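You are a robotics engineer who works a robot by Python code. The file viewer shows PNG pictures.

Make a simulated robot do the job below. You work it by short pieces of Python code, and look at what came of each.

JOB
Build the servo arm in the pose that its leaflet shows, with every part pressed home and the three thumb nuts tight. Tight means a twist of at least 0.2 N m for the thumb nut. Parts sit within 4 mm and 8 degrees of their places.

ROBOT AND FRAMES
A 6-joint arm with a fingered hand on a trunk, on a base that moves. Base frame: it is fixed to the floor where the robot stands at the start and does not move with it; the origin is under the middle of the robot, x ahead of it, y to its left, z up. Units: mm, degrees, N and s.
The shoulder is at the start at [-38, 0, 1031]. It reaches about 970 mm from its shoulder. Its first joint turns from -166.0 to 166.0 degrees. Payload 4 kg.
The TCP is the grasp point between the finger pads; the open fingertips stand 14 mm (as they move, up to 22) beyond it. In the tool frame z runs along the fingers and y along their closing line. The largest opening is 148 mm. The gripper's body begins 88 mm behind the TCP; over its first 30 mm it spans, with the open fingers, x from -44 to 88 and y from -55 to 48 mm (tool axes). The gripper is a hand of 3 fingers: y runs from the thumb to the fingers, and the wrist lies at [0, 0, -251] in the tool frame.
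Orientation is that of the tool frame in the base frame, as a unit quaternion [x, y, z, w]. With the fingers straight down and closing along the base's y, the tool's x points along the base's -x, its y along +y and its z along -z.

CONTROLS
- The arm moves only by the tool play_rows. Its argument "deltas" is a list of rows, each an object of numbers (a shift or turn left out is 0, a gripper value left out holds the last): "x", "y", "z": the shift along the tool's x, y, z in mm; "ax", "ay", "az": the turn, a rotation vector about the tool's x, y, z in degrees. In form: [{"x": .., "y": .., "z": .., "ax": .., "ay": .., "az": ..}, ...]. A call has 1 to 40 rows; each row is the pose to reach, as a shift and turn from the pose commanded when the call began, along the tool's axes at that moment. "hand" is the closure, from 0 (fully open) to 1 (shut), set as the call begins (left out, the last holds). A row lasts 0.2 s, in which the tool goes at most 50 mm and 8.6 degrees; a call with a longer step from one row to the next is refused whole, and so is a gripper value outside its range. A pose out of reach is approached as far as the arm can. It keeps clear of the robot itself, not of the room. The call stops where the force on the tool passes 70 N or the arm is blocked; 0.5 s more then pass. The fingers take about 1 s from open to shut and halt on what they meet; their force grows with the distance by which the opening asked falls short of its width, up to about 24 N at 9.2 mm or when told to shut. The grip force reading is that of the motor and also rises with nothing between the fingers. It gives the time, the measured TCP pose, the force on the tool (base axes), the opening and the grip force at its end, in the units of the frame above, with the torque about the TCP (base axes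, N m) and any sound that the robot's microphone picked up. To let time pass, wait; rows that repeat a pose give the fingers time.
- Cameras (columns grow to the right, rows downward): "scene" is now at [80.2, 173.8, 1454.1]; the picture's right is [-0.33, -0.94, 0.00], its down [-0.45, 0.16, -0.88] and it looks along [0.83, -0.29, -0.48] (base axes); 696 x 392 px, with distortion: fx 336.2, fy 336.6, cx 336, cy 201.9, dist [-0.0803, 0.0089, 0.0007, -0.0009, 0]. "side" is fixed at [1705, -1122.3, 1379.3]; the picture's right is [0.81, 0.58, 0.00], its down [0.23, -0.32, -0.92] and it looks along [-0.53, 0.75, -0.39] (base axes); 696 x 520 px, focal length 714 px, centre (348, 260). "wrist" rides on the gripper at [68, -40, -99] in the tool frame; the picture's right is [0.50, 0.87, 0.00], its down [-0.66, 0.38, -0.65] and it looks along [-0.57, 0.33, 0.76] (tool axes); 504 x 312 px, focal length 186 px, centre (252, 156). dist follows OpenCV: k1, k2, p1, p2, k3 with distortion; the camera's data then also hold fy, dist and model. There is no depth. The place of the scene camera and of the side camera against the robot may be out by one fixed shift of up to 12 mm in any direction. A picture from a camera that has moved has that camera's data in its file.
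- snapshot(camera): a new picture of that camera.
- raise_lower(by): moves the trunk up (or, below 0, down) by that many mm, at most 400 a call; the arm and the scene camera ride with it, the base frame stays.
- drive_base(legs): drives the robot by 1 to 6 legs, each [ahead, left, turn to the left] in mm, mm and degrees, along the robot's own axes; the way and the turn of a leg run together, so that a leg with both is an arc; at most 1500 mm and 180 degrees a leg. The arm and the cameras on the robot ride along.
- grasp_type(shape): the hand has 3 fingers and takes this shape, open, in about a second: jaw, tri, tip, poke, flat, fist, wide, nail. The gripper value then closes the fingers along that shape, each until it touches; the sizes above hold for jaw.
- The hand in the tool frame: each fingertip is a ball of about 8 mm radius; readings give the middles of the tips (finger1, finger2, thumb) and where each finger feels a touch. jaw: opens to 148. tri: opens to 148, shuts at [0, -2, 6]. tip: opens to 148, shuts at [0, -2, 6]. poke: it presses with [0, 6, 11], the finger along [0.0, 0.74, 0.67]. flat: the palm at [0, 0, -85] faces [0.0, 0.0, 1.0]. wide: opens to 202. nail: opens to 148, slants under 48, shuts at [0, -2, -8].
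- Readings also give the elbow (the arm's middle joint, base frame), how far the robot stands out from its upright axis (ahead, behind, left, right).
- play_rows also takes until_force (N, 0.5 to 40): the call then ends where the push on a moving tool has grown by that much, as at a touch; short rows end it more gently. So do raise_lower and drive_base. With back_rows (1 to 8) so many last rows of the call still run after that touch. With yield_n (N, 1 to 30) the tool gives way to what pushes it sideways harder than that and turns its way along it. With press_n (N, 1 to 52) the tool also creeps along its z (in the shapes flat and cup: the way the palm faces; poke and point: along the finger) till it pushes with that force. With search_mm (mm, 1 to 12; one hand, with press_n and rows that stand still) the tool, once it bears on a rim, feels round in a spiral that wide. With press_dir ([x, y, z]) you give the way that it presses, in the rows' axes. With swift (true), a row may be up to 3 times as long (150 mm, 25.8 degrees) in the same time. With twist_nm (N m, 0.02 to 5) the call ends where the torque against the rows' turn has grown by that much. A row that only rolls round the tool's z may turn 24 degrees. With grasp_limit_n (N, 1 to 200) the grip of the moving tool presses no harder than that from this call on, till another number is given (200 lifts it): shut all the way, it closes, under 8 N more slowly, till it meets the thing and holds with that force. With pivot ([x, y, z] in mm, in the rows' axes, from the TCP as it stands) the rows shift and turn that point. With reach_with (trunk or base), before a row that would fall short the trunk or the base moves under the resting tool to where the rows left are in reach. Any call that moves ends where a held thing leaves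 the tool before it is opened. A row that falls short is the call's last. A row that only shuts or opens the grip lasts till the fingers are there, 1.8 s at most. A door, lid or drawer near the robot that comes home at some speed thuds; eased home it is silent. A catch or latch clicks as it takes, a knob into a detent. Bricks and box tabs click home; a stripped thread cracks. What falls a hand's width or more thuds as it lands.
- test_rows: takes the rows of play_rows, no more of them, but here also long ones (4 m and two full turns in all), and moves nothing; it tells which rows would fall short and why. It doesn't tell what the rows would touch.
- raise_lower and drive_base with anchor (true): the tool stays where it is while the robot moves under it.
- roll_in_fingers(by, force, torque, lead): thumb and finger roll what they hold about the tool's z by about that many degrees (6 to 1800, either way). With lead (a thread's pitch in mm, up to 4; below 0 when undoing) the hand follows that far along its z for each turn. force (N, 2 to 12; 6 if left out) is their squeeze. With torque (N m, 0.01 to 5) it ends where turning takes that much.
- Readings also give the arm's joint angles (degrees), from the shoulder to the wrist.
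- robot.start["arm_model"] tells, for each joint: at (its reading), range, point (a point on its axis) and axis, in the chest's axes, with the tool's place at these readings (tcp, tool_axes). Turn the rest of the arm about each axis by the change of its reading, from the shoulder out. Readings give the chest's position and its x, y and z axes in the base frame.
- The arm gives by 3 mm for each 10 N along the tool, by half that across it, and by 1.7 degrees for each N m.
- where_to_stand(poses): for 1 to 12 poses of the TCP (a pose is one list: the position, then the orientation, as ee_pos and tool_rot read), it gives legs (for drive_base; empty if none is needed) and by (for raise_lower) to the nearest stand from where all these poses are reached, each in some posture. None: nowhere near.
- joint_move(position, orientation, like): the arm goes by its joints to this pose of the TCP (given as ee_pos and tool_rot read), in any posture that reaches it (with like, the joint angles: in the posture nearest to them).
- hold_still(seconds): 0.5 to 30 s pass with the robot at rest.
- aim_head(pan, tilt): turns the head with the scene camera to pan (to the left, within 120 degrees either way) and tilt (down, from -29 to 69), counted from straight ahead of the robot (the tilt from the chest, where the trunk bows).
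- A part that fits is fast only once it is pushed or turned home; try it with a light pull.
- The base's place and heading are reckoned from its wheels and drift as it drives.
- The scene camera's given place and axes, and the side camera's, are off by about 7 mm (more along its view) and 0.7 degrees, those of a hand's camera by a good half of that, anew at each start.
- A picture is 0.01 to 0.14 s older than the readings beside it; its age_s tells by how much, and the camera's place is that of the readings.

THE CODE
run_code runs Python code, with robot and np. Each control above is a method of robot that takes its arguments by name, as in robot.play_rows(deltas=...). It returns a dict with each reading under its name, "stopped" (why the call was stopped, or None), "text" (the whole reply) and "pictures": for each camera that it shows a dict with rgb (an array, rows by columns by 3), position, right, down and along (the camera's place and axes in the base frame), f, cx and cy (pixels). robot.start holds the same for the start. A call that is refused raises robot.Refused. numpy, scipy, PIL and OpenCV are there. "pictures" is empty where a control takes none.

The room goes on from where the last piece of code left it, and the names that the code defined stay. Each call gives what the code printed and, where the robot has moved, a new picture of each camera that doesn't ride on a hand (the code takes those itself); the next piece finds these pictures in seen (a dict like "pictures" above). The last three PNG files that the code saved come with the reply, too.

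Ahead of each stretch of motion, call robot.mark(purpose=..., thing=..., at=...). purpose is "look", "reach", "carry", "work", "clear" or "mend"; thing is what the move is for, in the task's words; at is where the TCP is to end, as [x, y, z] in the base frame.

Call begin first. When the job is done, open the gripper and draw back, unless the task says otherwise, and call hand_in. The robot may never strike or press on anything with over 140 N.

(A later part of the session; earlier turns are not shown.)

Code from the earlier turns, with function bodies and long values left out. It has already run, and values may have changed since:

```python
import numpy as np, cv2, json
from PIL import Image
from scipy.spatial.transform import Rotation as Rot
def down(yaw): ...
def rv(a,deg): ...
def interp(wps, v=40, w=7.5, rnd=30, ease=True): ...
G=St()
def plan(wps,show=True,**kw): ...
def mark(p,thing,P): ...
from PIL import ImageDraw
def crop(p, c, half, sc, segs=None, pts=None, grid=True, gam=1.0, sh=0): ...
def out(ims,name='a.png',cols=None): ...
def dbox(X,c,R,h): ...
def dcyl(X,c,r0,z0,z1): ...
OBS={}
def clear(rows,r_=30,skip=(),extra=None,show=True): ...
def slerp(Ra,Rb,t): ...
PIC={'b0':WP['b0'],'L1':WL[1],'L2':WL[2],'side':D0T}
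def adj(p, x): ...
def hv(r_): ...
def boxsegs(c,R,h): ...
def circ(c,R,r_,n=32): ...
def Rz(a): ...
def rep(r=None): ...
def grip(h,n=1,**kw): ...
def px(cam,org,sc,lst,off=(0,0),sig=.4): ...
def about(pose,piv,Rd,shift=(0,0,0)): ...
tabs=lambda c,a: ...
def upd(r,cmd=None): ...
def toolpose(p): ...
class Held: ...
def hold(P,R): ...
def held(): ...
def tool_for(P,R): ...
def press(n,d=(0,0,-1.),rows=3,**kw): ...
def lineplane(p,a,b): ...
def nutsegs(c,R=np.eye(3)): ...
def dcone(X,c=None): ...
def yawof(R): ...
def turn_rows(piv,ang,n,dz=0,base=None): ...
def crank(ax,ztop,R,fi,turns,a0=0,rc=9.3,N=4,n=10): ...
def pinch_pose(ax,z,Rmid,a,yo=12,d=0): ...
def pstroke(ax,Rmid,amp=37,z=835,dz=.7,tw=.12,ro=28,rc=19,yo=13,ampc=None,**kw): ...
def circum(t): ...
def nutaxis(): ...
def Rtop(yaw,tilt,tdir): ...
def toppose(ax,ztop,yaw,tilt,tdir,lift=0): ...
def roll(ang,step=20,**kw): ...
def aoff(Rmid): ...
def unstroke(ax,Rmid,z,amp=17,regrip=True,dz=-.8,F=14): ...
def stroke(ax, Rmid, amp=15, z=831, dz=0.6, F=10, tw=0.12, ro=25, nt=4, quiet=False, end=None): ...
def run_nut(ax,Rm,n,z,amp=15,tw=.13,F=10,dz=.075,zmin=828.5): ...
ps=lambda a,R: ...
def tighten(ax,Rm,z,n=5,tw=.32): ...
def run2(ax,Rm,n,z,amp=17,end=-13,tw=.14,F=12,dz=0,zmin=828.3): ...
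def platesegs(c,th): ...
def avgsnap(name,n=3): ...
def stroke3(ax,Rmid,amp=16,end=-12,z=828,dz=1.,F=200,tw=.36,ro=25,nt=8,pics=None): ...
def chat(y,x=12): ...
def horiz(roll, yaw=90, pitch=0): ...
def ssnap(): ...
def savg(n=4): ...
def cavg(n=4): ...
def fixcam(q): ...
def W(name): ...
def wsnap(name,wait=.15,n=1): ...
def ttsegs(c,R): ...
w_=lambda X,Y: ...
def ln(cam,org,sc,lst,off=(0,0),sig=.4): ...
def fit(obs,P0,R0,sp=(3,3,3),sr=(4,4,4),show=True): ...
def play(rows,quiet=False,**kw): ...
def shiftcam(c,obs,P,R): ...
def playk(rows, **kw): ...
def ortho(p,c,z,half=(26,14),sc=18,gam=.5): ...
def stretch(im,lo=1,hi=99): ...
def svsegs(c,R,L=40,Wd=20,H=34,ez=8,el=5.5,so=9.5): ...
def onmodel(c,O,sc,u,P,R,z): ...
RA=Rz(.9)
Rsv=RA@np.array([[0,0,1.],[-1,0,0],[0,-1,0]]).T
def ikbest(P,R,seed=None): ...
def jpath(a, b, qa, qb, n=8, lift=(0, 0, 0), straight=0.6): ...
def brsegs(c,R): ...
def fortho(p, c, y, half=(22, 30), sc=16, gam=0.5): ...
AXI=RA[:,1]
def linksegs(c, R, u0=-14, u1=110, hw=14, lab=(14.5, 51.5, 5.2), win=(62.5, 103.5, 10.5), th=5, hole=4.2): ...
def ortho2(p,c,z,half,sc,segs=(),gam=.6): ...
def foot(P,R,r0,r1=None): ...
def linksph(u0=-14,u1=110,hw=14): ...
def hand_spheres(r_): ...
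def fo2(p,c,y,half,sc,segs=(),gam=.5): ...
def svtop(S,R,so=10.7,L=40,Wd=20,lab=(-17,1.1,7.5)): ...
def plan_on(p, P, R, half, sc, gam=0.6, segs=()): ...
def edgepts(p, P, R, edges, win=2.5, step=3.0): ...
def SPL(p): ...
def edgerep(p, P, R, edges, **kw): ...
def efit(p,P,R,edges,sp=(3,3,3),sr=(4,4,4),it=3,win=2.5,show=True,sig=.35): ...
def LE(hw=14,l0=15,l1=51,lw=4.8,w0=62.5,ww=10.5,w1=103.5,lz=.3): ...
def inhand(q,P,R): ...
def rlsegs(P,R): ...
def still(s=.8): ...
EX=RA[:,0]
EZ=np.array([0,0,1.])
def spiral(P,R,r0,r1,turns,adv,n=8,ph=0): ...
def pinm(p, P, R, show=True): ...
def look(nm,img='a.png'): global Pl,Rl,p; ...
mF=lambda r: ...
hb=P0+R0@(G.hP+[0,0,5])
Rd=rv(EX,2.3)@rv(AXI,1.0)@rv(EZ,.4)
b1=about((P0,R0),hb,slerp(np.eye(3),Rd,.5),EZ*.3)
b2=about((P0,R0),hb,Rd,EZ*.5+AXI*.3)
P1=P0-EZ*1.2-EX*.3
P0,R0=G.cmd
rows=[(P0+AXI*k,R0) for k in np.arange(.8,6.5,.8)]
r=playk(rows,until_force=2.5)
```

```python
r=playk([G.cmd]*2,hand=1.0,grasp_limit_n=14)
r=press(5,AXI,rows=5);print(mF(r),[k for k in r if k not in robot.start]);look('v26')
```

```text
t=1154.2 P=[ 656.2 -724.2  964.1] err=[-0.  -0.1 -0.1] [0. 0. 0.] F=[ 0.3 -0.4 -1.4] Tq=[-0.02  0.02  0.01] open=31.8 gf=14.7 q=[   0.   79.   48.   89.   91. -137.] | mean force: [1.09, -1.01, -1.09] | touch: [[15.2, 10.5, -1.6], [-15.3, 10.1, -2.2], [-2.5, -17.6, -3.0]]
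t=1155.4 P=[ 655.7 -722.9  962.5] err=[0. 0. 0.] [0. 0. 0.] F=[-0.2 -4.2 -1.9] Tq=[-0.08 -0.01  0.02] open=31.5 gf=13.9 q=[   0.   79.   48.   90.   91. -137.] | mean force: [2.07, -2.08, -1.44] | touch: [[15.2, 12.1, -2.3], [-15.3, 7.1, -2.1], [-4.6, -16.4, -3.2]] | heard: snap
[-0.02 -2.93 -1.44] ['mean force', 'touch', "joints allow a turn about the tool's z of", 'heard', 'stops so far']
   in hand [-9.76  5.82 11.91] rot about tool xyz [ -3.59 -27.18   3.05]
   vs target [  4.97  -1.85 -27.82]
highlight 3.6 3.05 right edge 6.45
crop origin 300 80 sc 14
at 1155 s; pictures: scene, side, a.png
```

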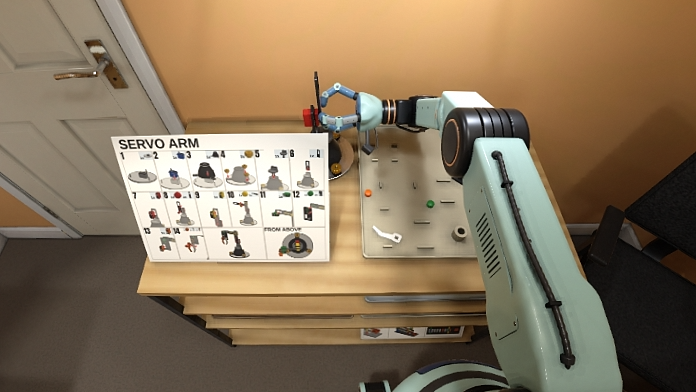

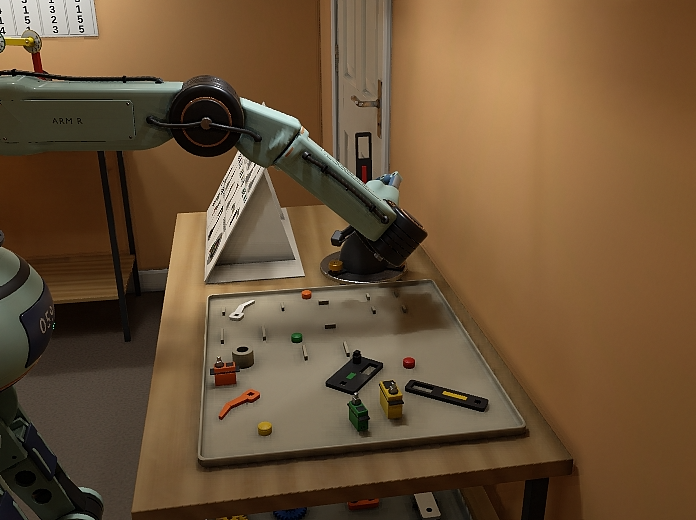

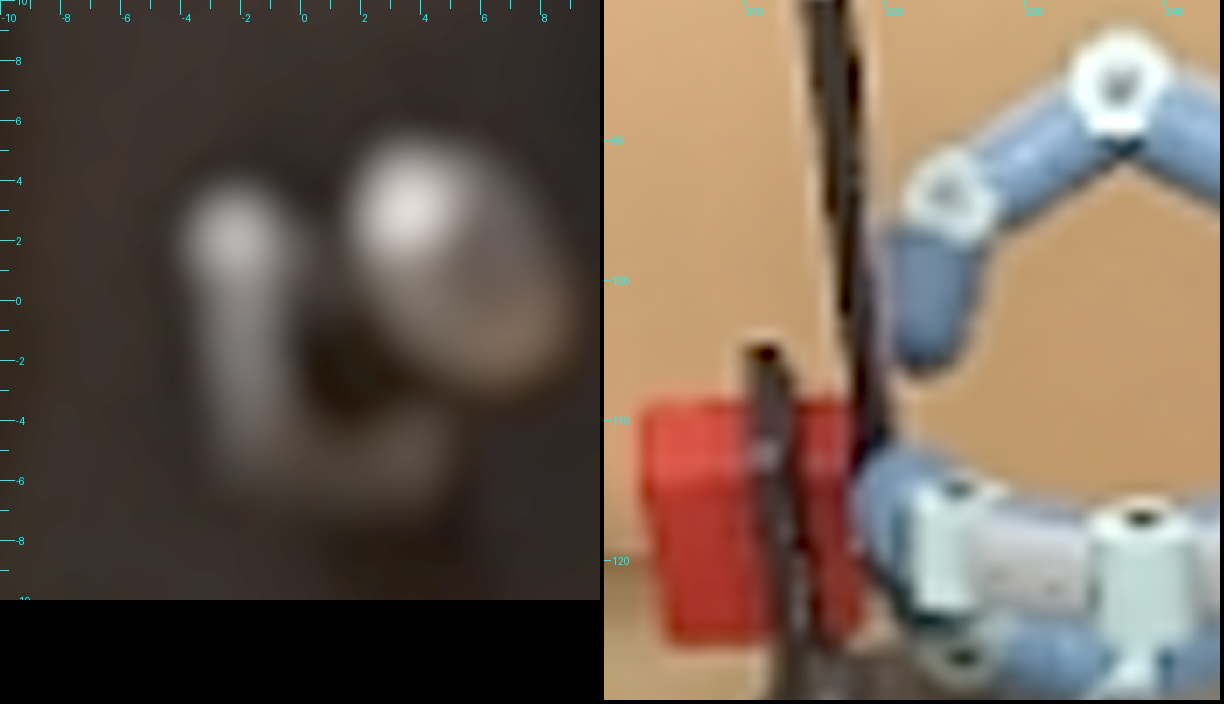

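```python
P0,R0=G.cmd;Pb=P0-AXI*34;mark('clear','red link',Pb)
r=playk([(P0-AXI*2,R0),(P0-AXI*3.5,R0),(P0-AXI*4,R0)],hand=1-41/148,grasp_limit_n=200);print(r['fingertips'])
r=playk(interp([G.cmd,(Pb,R0)],v=12));
p=wsnap('w0',.3,8);c=cavg(6)
out([crop(p,(280,135),(95,65),9,gam=.6)],'a.png');out([crop(c,(322,100),(30,40),14,gam=.7)],'b.png')
```

```text
t=1156.5 P=[ 655.7 -725.9  963.7] err=[-0.  -1.   1.2] [ 0.2 -0.2 -0. ] F=[-0.1  0.1  0. ] Tq=[0.02 0.01 0.03] open=39.5 gf=0.1 q=[   0.   79.   48.   89.   91. -137.]
[[24.2, 13.0, -8.6], [-24.8, 10.7, -8.5], [0.4, -27.7, -9.6]]
t=1157.6 P=[ 655.5 -754.8  962.8] err=[-0.7  0.1  0.3] [ 0.2 -0.2 -0. ] F=[ 0.3 -0.4 -0.8] Tq=[-0.02  0.04  0.  ] open=40.3 gf=0.1 q=[   3.   80.   47.   88.   93. -137.]
crop origin 185 70 sc 9
crop origin 292 60 sc 14
at 1158 s; pictures: scene, side, a.png, b.png
```

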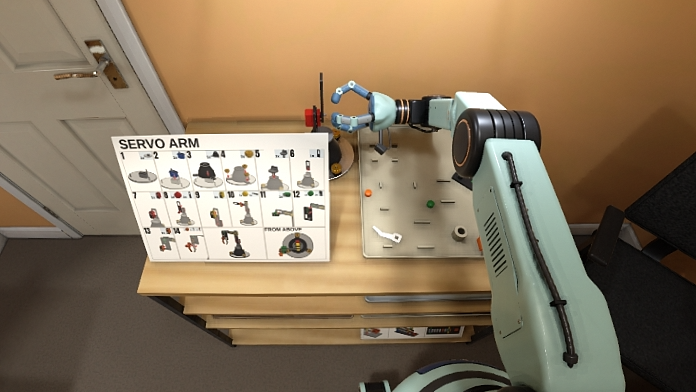

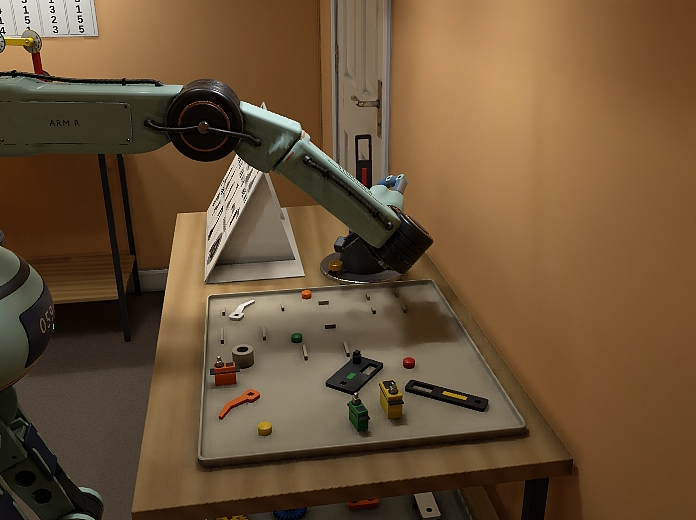

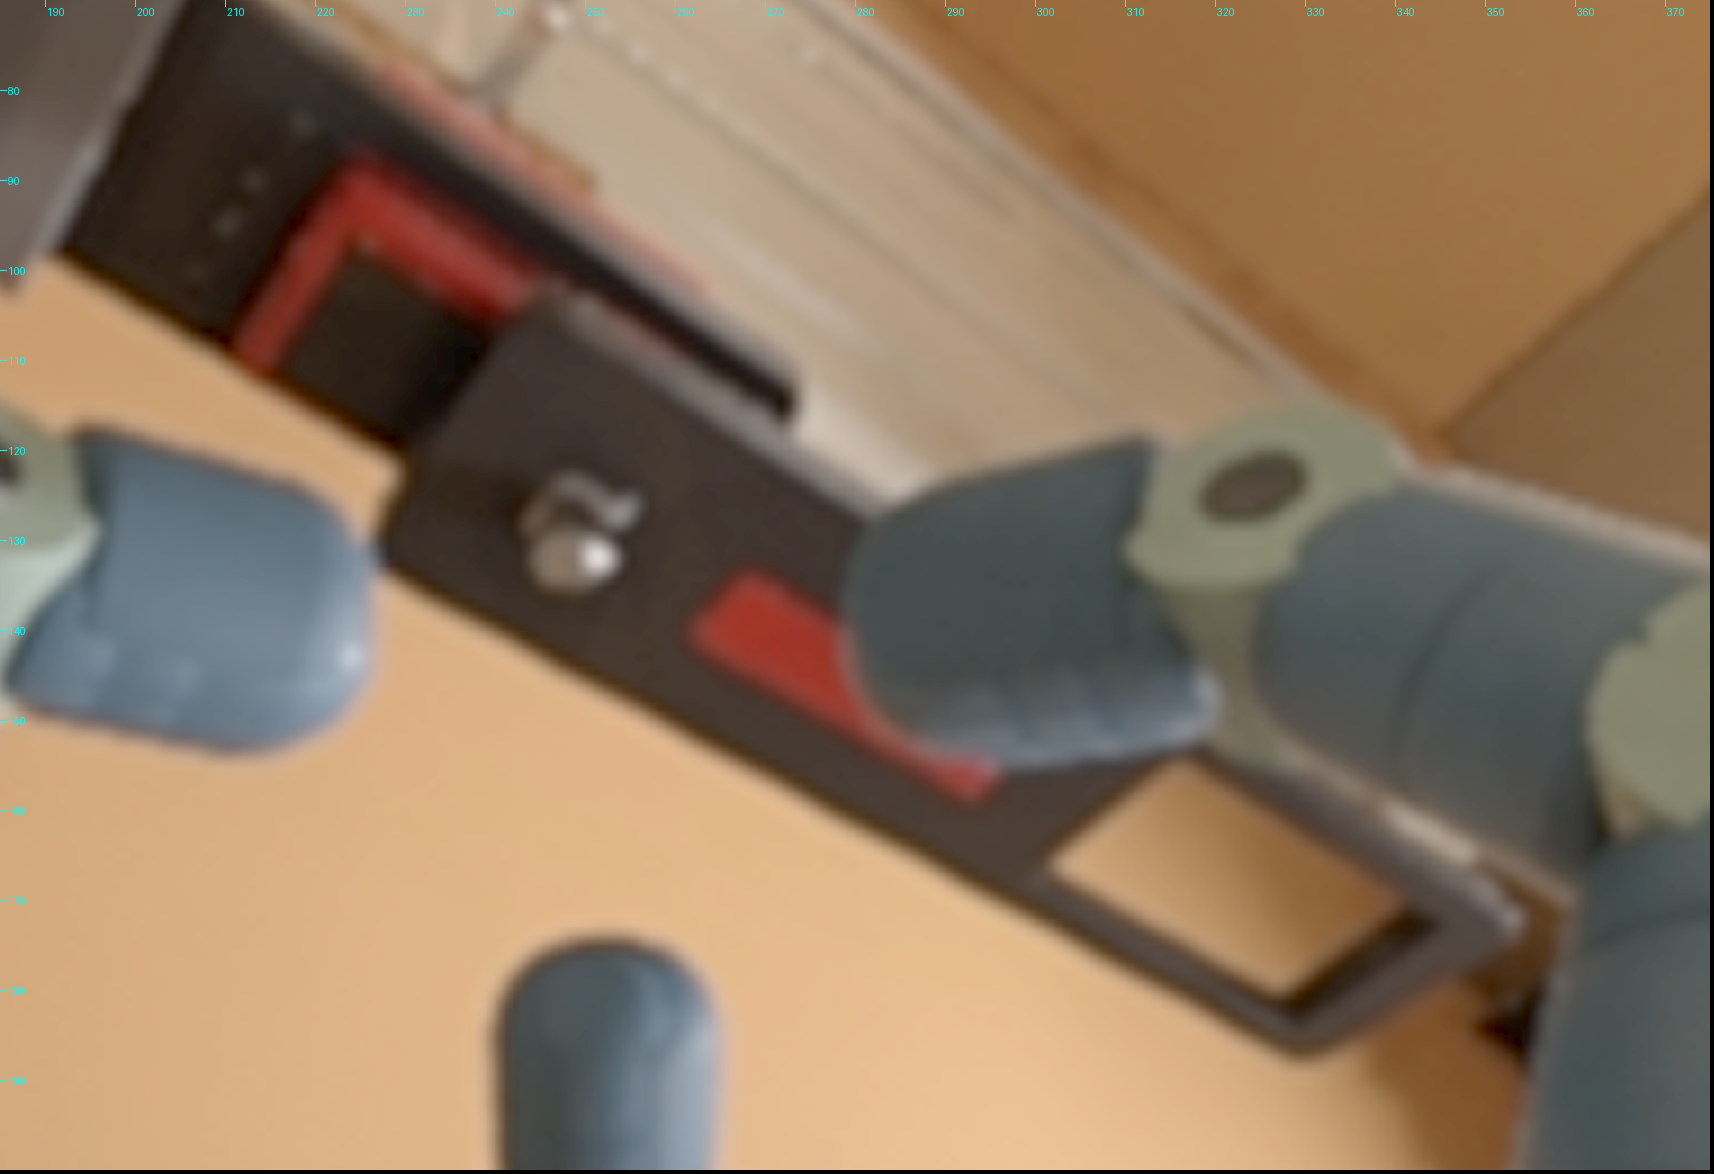

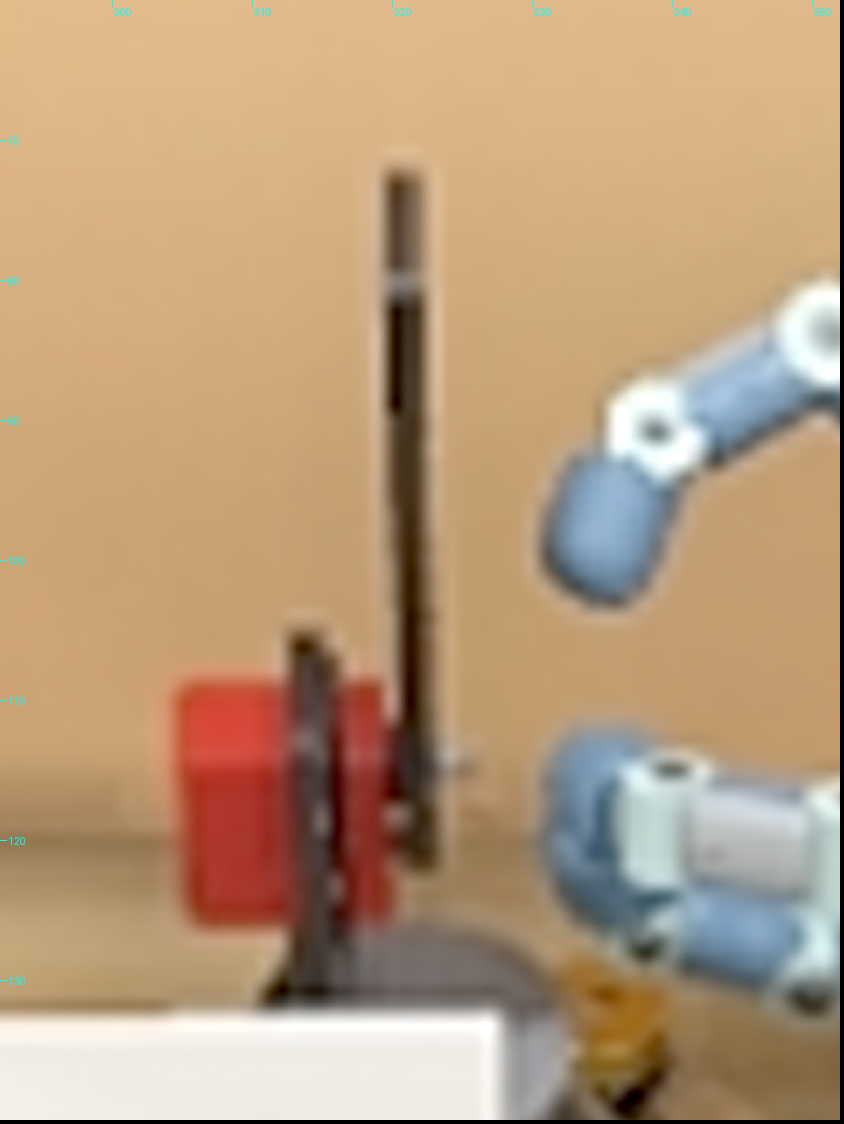

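```python
ks=[k for k in PIC if k[0] in 'kt' and k!='tmp']
ims=[]
for k in ks:
    a=cv2.resize(PIC[k]['rgb'],None,fx=.6,fy=.6,interpolation=cv2.INTER_AREA);a=(255*(a/255.)**.7).astype('u1');I=Image.fromarray(a);ImageDraw.Draw(I).text((4,4),k,fill=(0,255,0));ims.append(np.array(I))
out(ims,'a.png',cols=6)
out([fortho(W('u0'),(654,930),-712,(35,55),9),fortho(W('u0'),(654,930),-717,(35,55),9)],'b.png')
```

```text
at 1158 s; pictures: a.png, b.png
```

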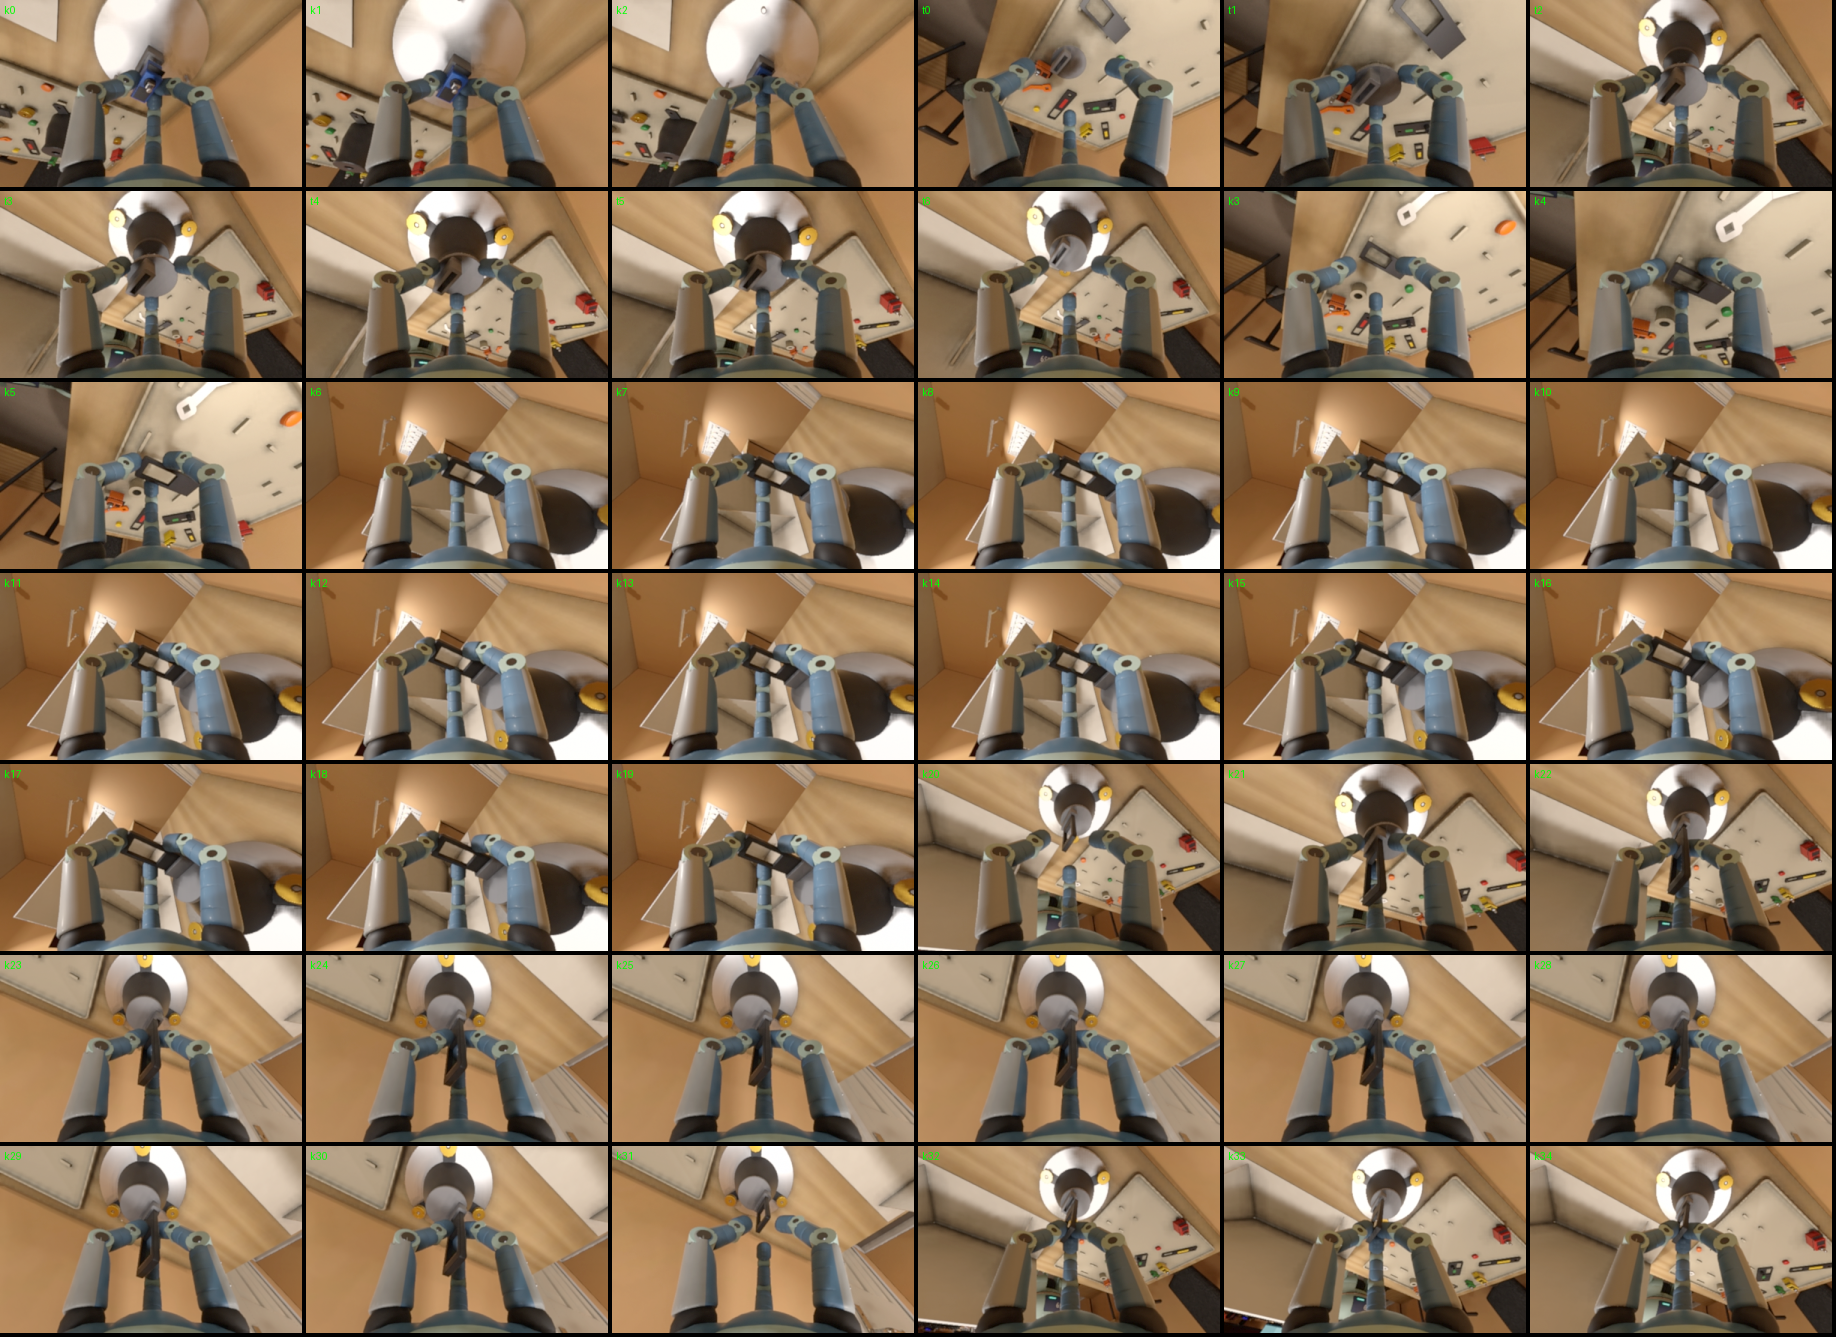

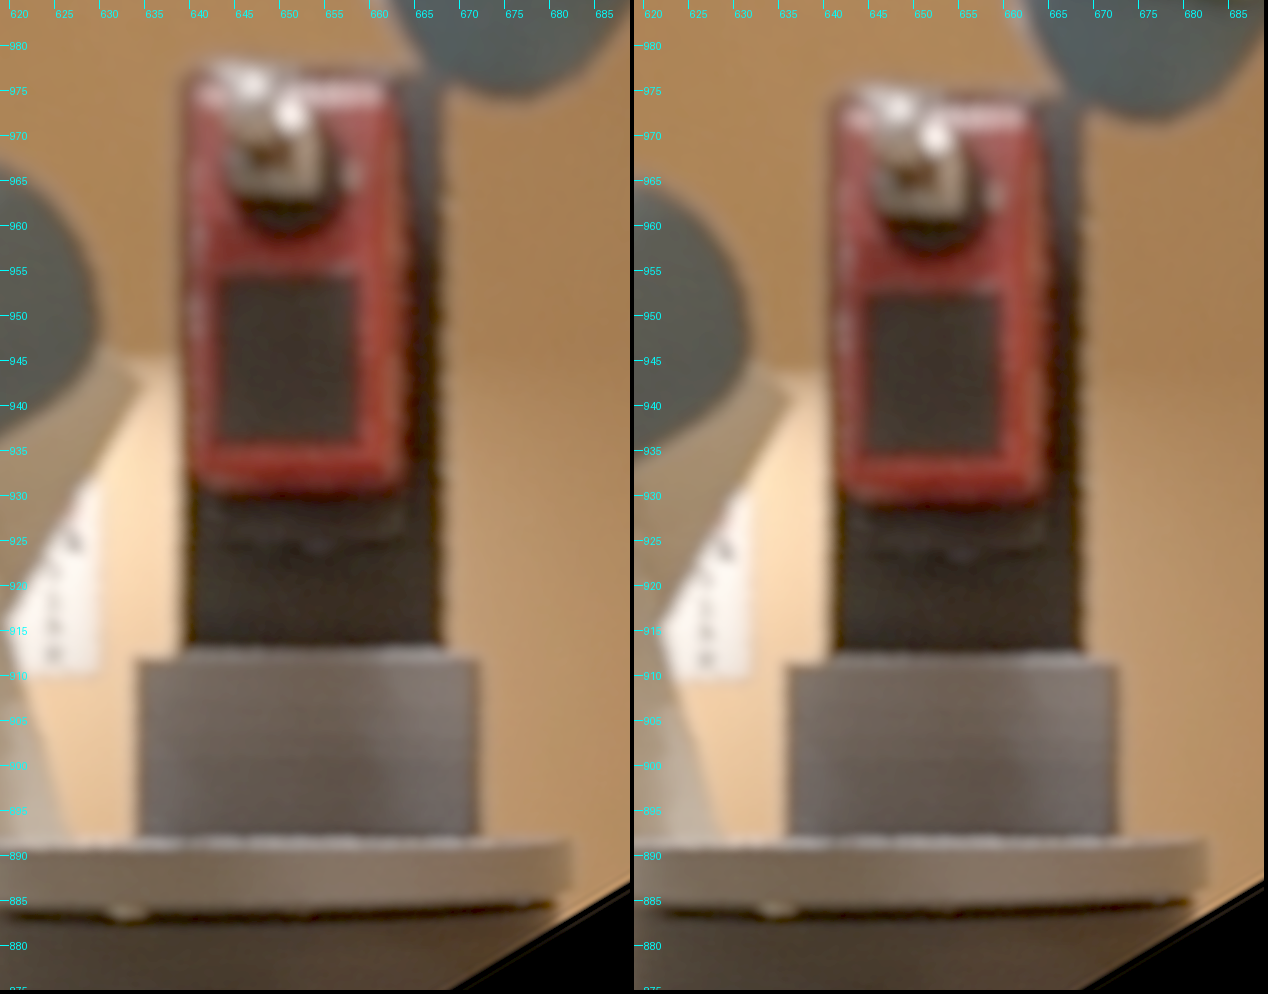

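```python
ims=[]
for k in ('t0','t1','k3','k4'):
    q=W(k);print(k,q['P'].round(1))
    ims.append(ortho(q,(402,-975),814.8,(58,30),8,gam=1.0))
out(ims,'a.png',cols=2)
ims=[crop(W('t1'),(240,150),(50,45),9,gam=.5),crop(W('t3'),(238,150),(50,45),9,gam=.5),crop(W('t6'),(245,110),(35,32),13,gam=.6),crop(W('t0'),(245,105),(35,32),13,gam=.6)]
out(ims,'b.png',cols=2)
```

```text
t0 [  398.8 -1050.6   918.2]
t1 [  400.  -1053.6   847.3]
k3 [ 389.3 -970.7  875.4]
k4 [ 384.1 -970.3  819.4]
crop origin 190 105 sc 9
crop origin 188 105 sc 9
crop origin 210 78 sc 13
crop origin 210 73 sc 13
at 1158 s; pictures: a.png, b.png
```

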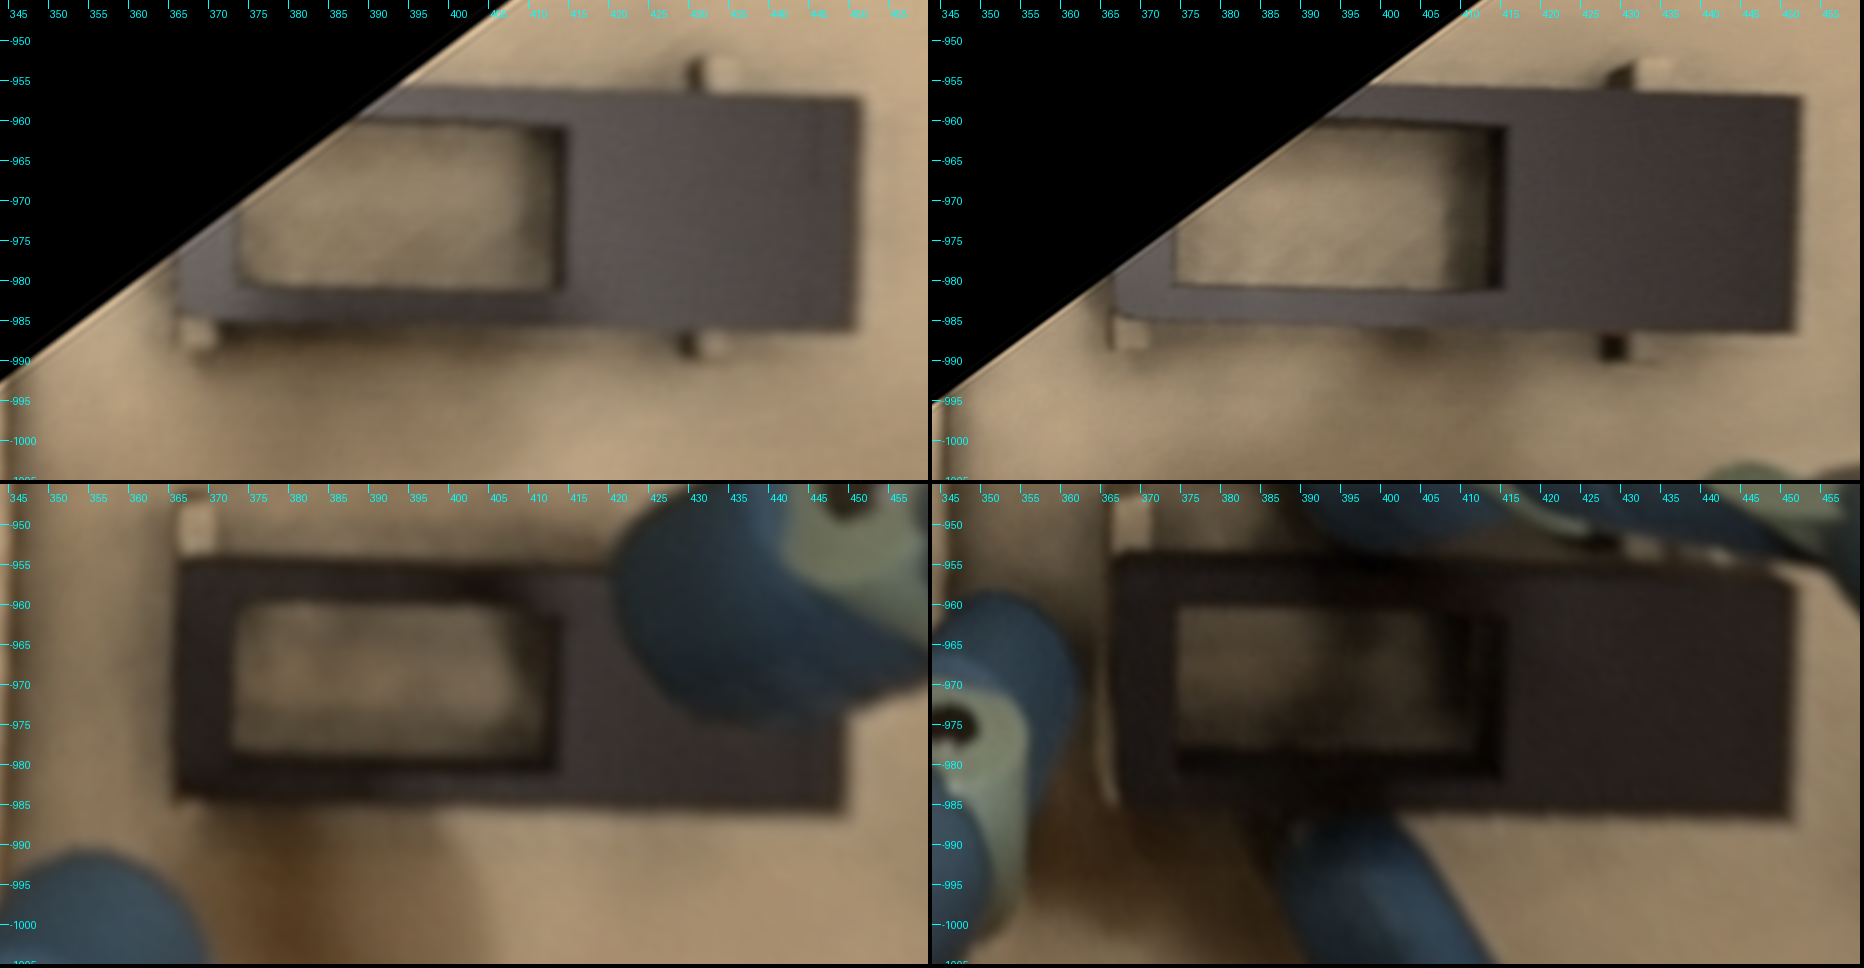

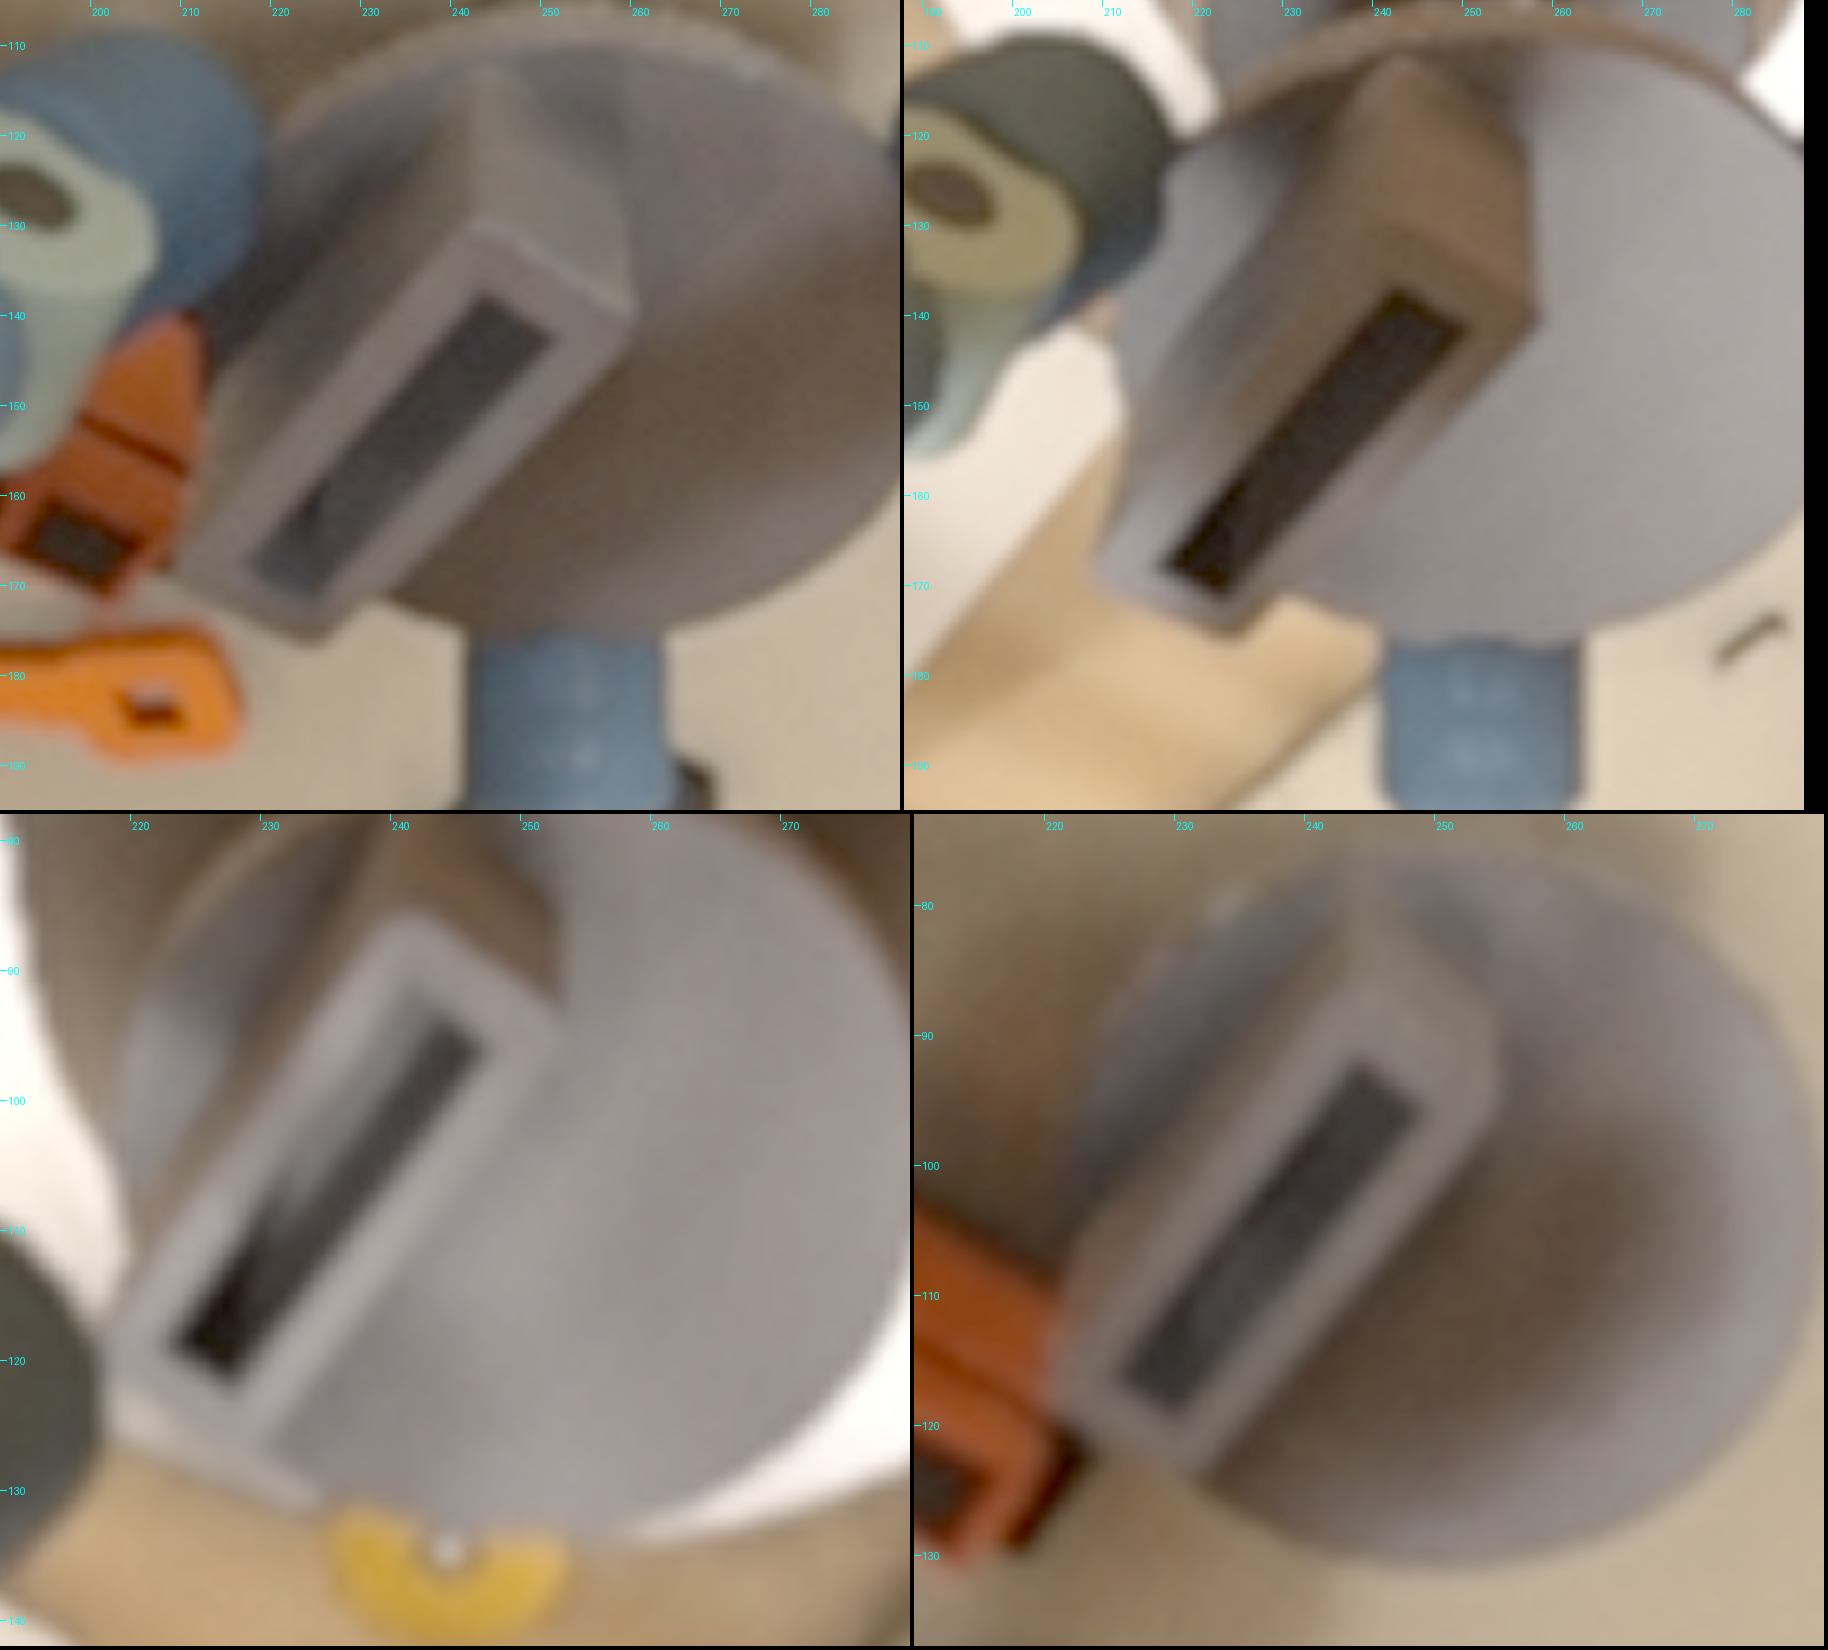

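```python
q=W('w0');Pl,Rl=efit(q,np.array([654.8,-730.5,960.]),Rsv,[e for e in LE(hw=15,l0=15.6,l1=49.8,lw=4.12,w0=63,w1=103,lz=.65) if e[2] not in('lab+','nearb')]+[((-6,15,-5),(-2,15,-5),'x')][:0]+[((110,-10,0),(110,5,0),'end')][:0],sp=(2,1,2),sr=(2,2,2))
print(np.degrees(Rot.from_matrix(Rl@Rsv.T).as_rotvec()))
PR,RR=Pl,Rl
OBS['rl']=lambda X:dbox(X,np.array([654.5,-728,1008.]),RA,np.array([15,4,62.]))
OBS['tt']=lambda X:np.minimum(dcyl(X,np.array([654,-727.]),30,884,891),dbox(X,np.array([654,-709.7,901.]),RA,np.array([18.5,6.5,10.5])))
del OBS['rcap']
Rg=down(45);Pg=np.array([642,-1111,806.]);Ph=Pg+[0,0,42]
a=(G.cmd[0]-AXI*15,G.cmd[1]);qa=ikbest(*a);qb=ikbest(Ph+[0,0,25],Rg);print(qb.round())
wps=[a]+jpath(a,(Ph+[0,0,25],Rg),qa,qb,n=8,lift=(-15,-10,10))+[(Ph,Rg)]
rows,e=plan(wps,v=42,w=8.2,rnd=20);clear(rows,28)
mark('reach','red cap',Pg)
r=playk(rows,hand=1-34/148);print(r['fingertips'])
p=wsnap('w1',.2,4)
out([ortho2(p,(632,-1120),815,(65,65),8,foot(Pg,Rg,25,46)),ortho(p,(642,-1111),815,(16,16),20)],'a.png')
```

```text
efit P [ 654.43 -731.66  957.99] d [-0.37 -1.16 -2.01  0.51 -1.73  1.87] +- [0.66 1.15 0.59 0.43 0.3  0.7 ] rms 0.2 62
[ 0.51 -1.73  1.87]
[ 12.  60.   0.  60.   1.  55. -59.]
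n 16 maxerr 0.02 qmin [   4.   61.   47.    1.   54. -136.] qmax [ 12.  80.  60.  86.  94. -58.] end [ 12.  63.  59.   1.  54. -59.] maxstep [2. 3. 2. 7. 4. 6.]
n 16 maxerr 0.02 qmin [   4.   61.   47.    1.   54. -136.] qmax [ 12.  80.  60.  86.  94. -58.] end [ 12.  63.  59.   1.  54. -59.] maxstep [2. 3. 2. 7. 4. 6.]
{'table': (46.3, 15, 9), 'cone': (33.1, 0, 28), 'tt': (28.1, 0, 28), 'br': (34.4, 0, 31), 'ysv': (44.8, 15, 27), 'peg': (37.1, 15, 31), 'rl': (40.6, 0, 9)}
t=1161.2 P=[  640.8 -1110.6   848. ] err=[-1.2  0.4  0. ] [ 0.2  0.1 -0.1] F=[ 0.1 -0.5 -1. ] Tq=[-0.01 -0.01  0.02] open=32.9 gf=0.1 q=[ 12.  63.  59.   2.  54. -59.]
[[22.0, 12.5, -7.7], [-22.0, 11.2, -8.0], [0.8, -24.9, -7.7]]
at 1161 s; pictures: scene, side, a.png
```

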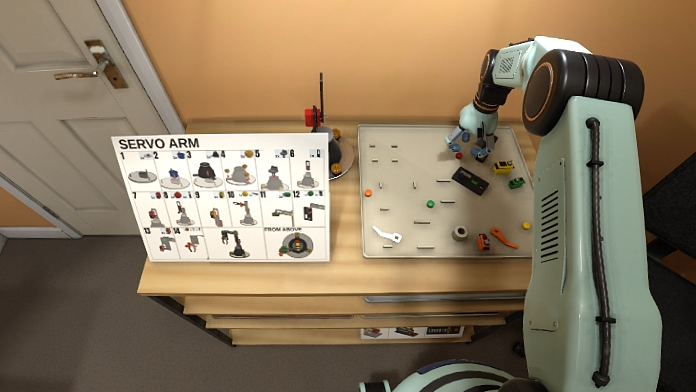

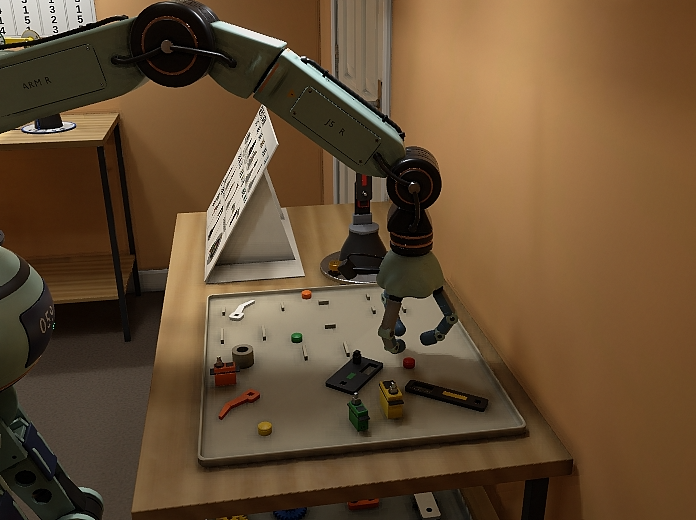

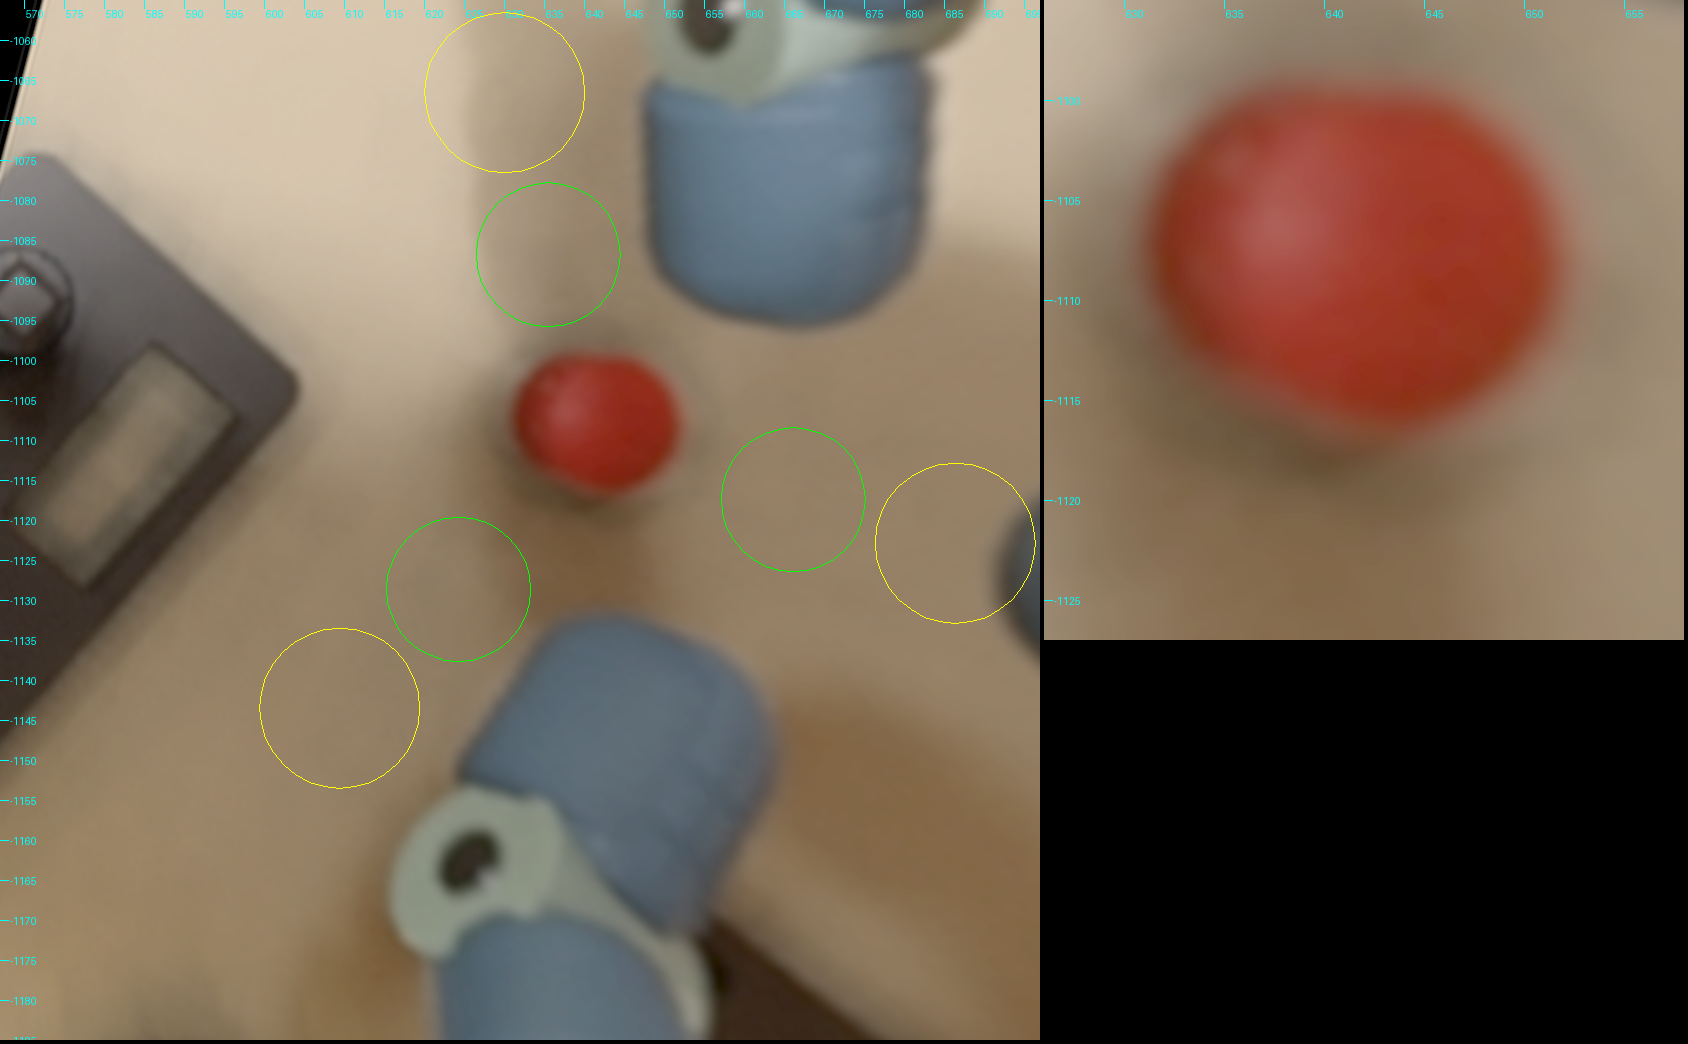

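```python
I3=np.eye(3);s=savg(6)
cc=np.array([645.3,-1108.6,804.8])
out([ortho2(p,(644,-1109),804.8,(16,16),20,[circ(cc,I3,8.6)],gam=1),crop(p,cc+[0,0,4],(18,18),18,segs=[circ(cc,I3,8.6),circ(cc+[0,0,7],I3,8.6)],gam=1),crop(s,cc+[0,0,4],(12,12),26,segs=[circ(cc,I3,8.6),circ(cc+[0,0,7],I3,8.6)],gam=1)],'a.png')
```

```text
crop origin 238 108 sc 18
crop origin 397 350 sc 26
at 1161 s; pictures: a.png
```

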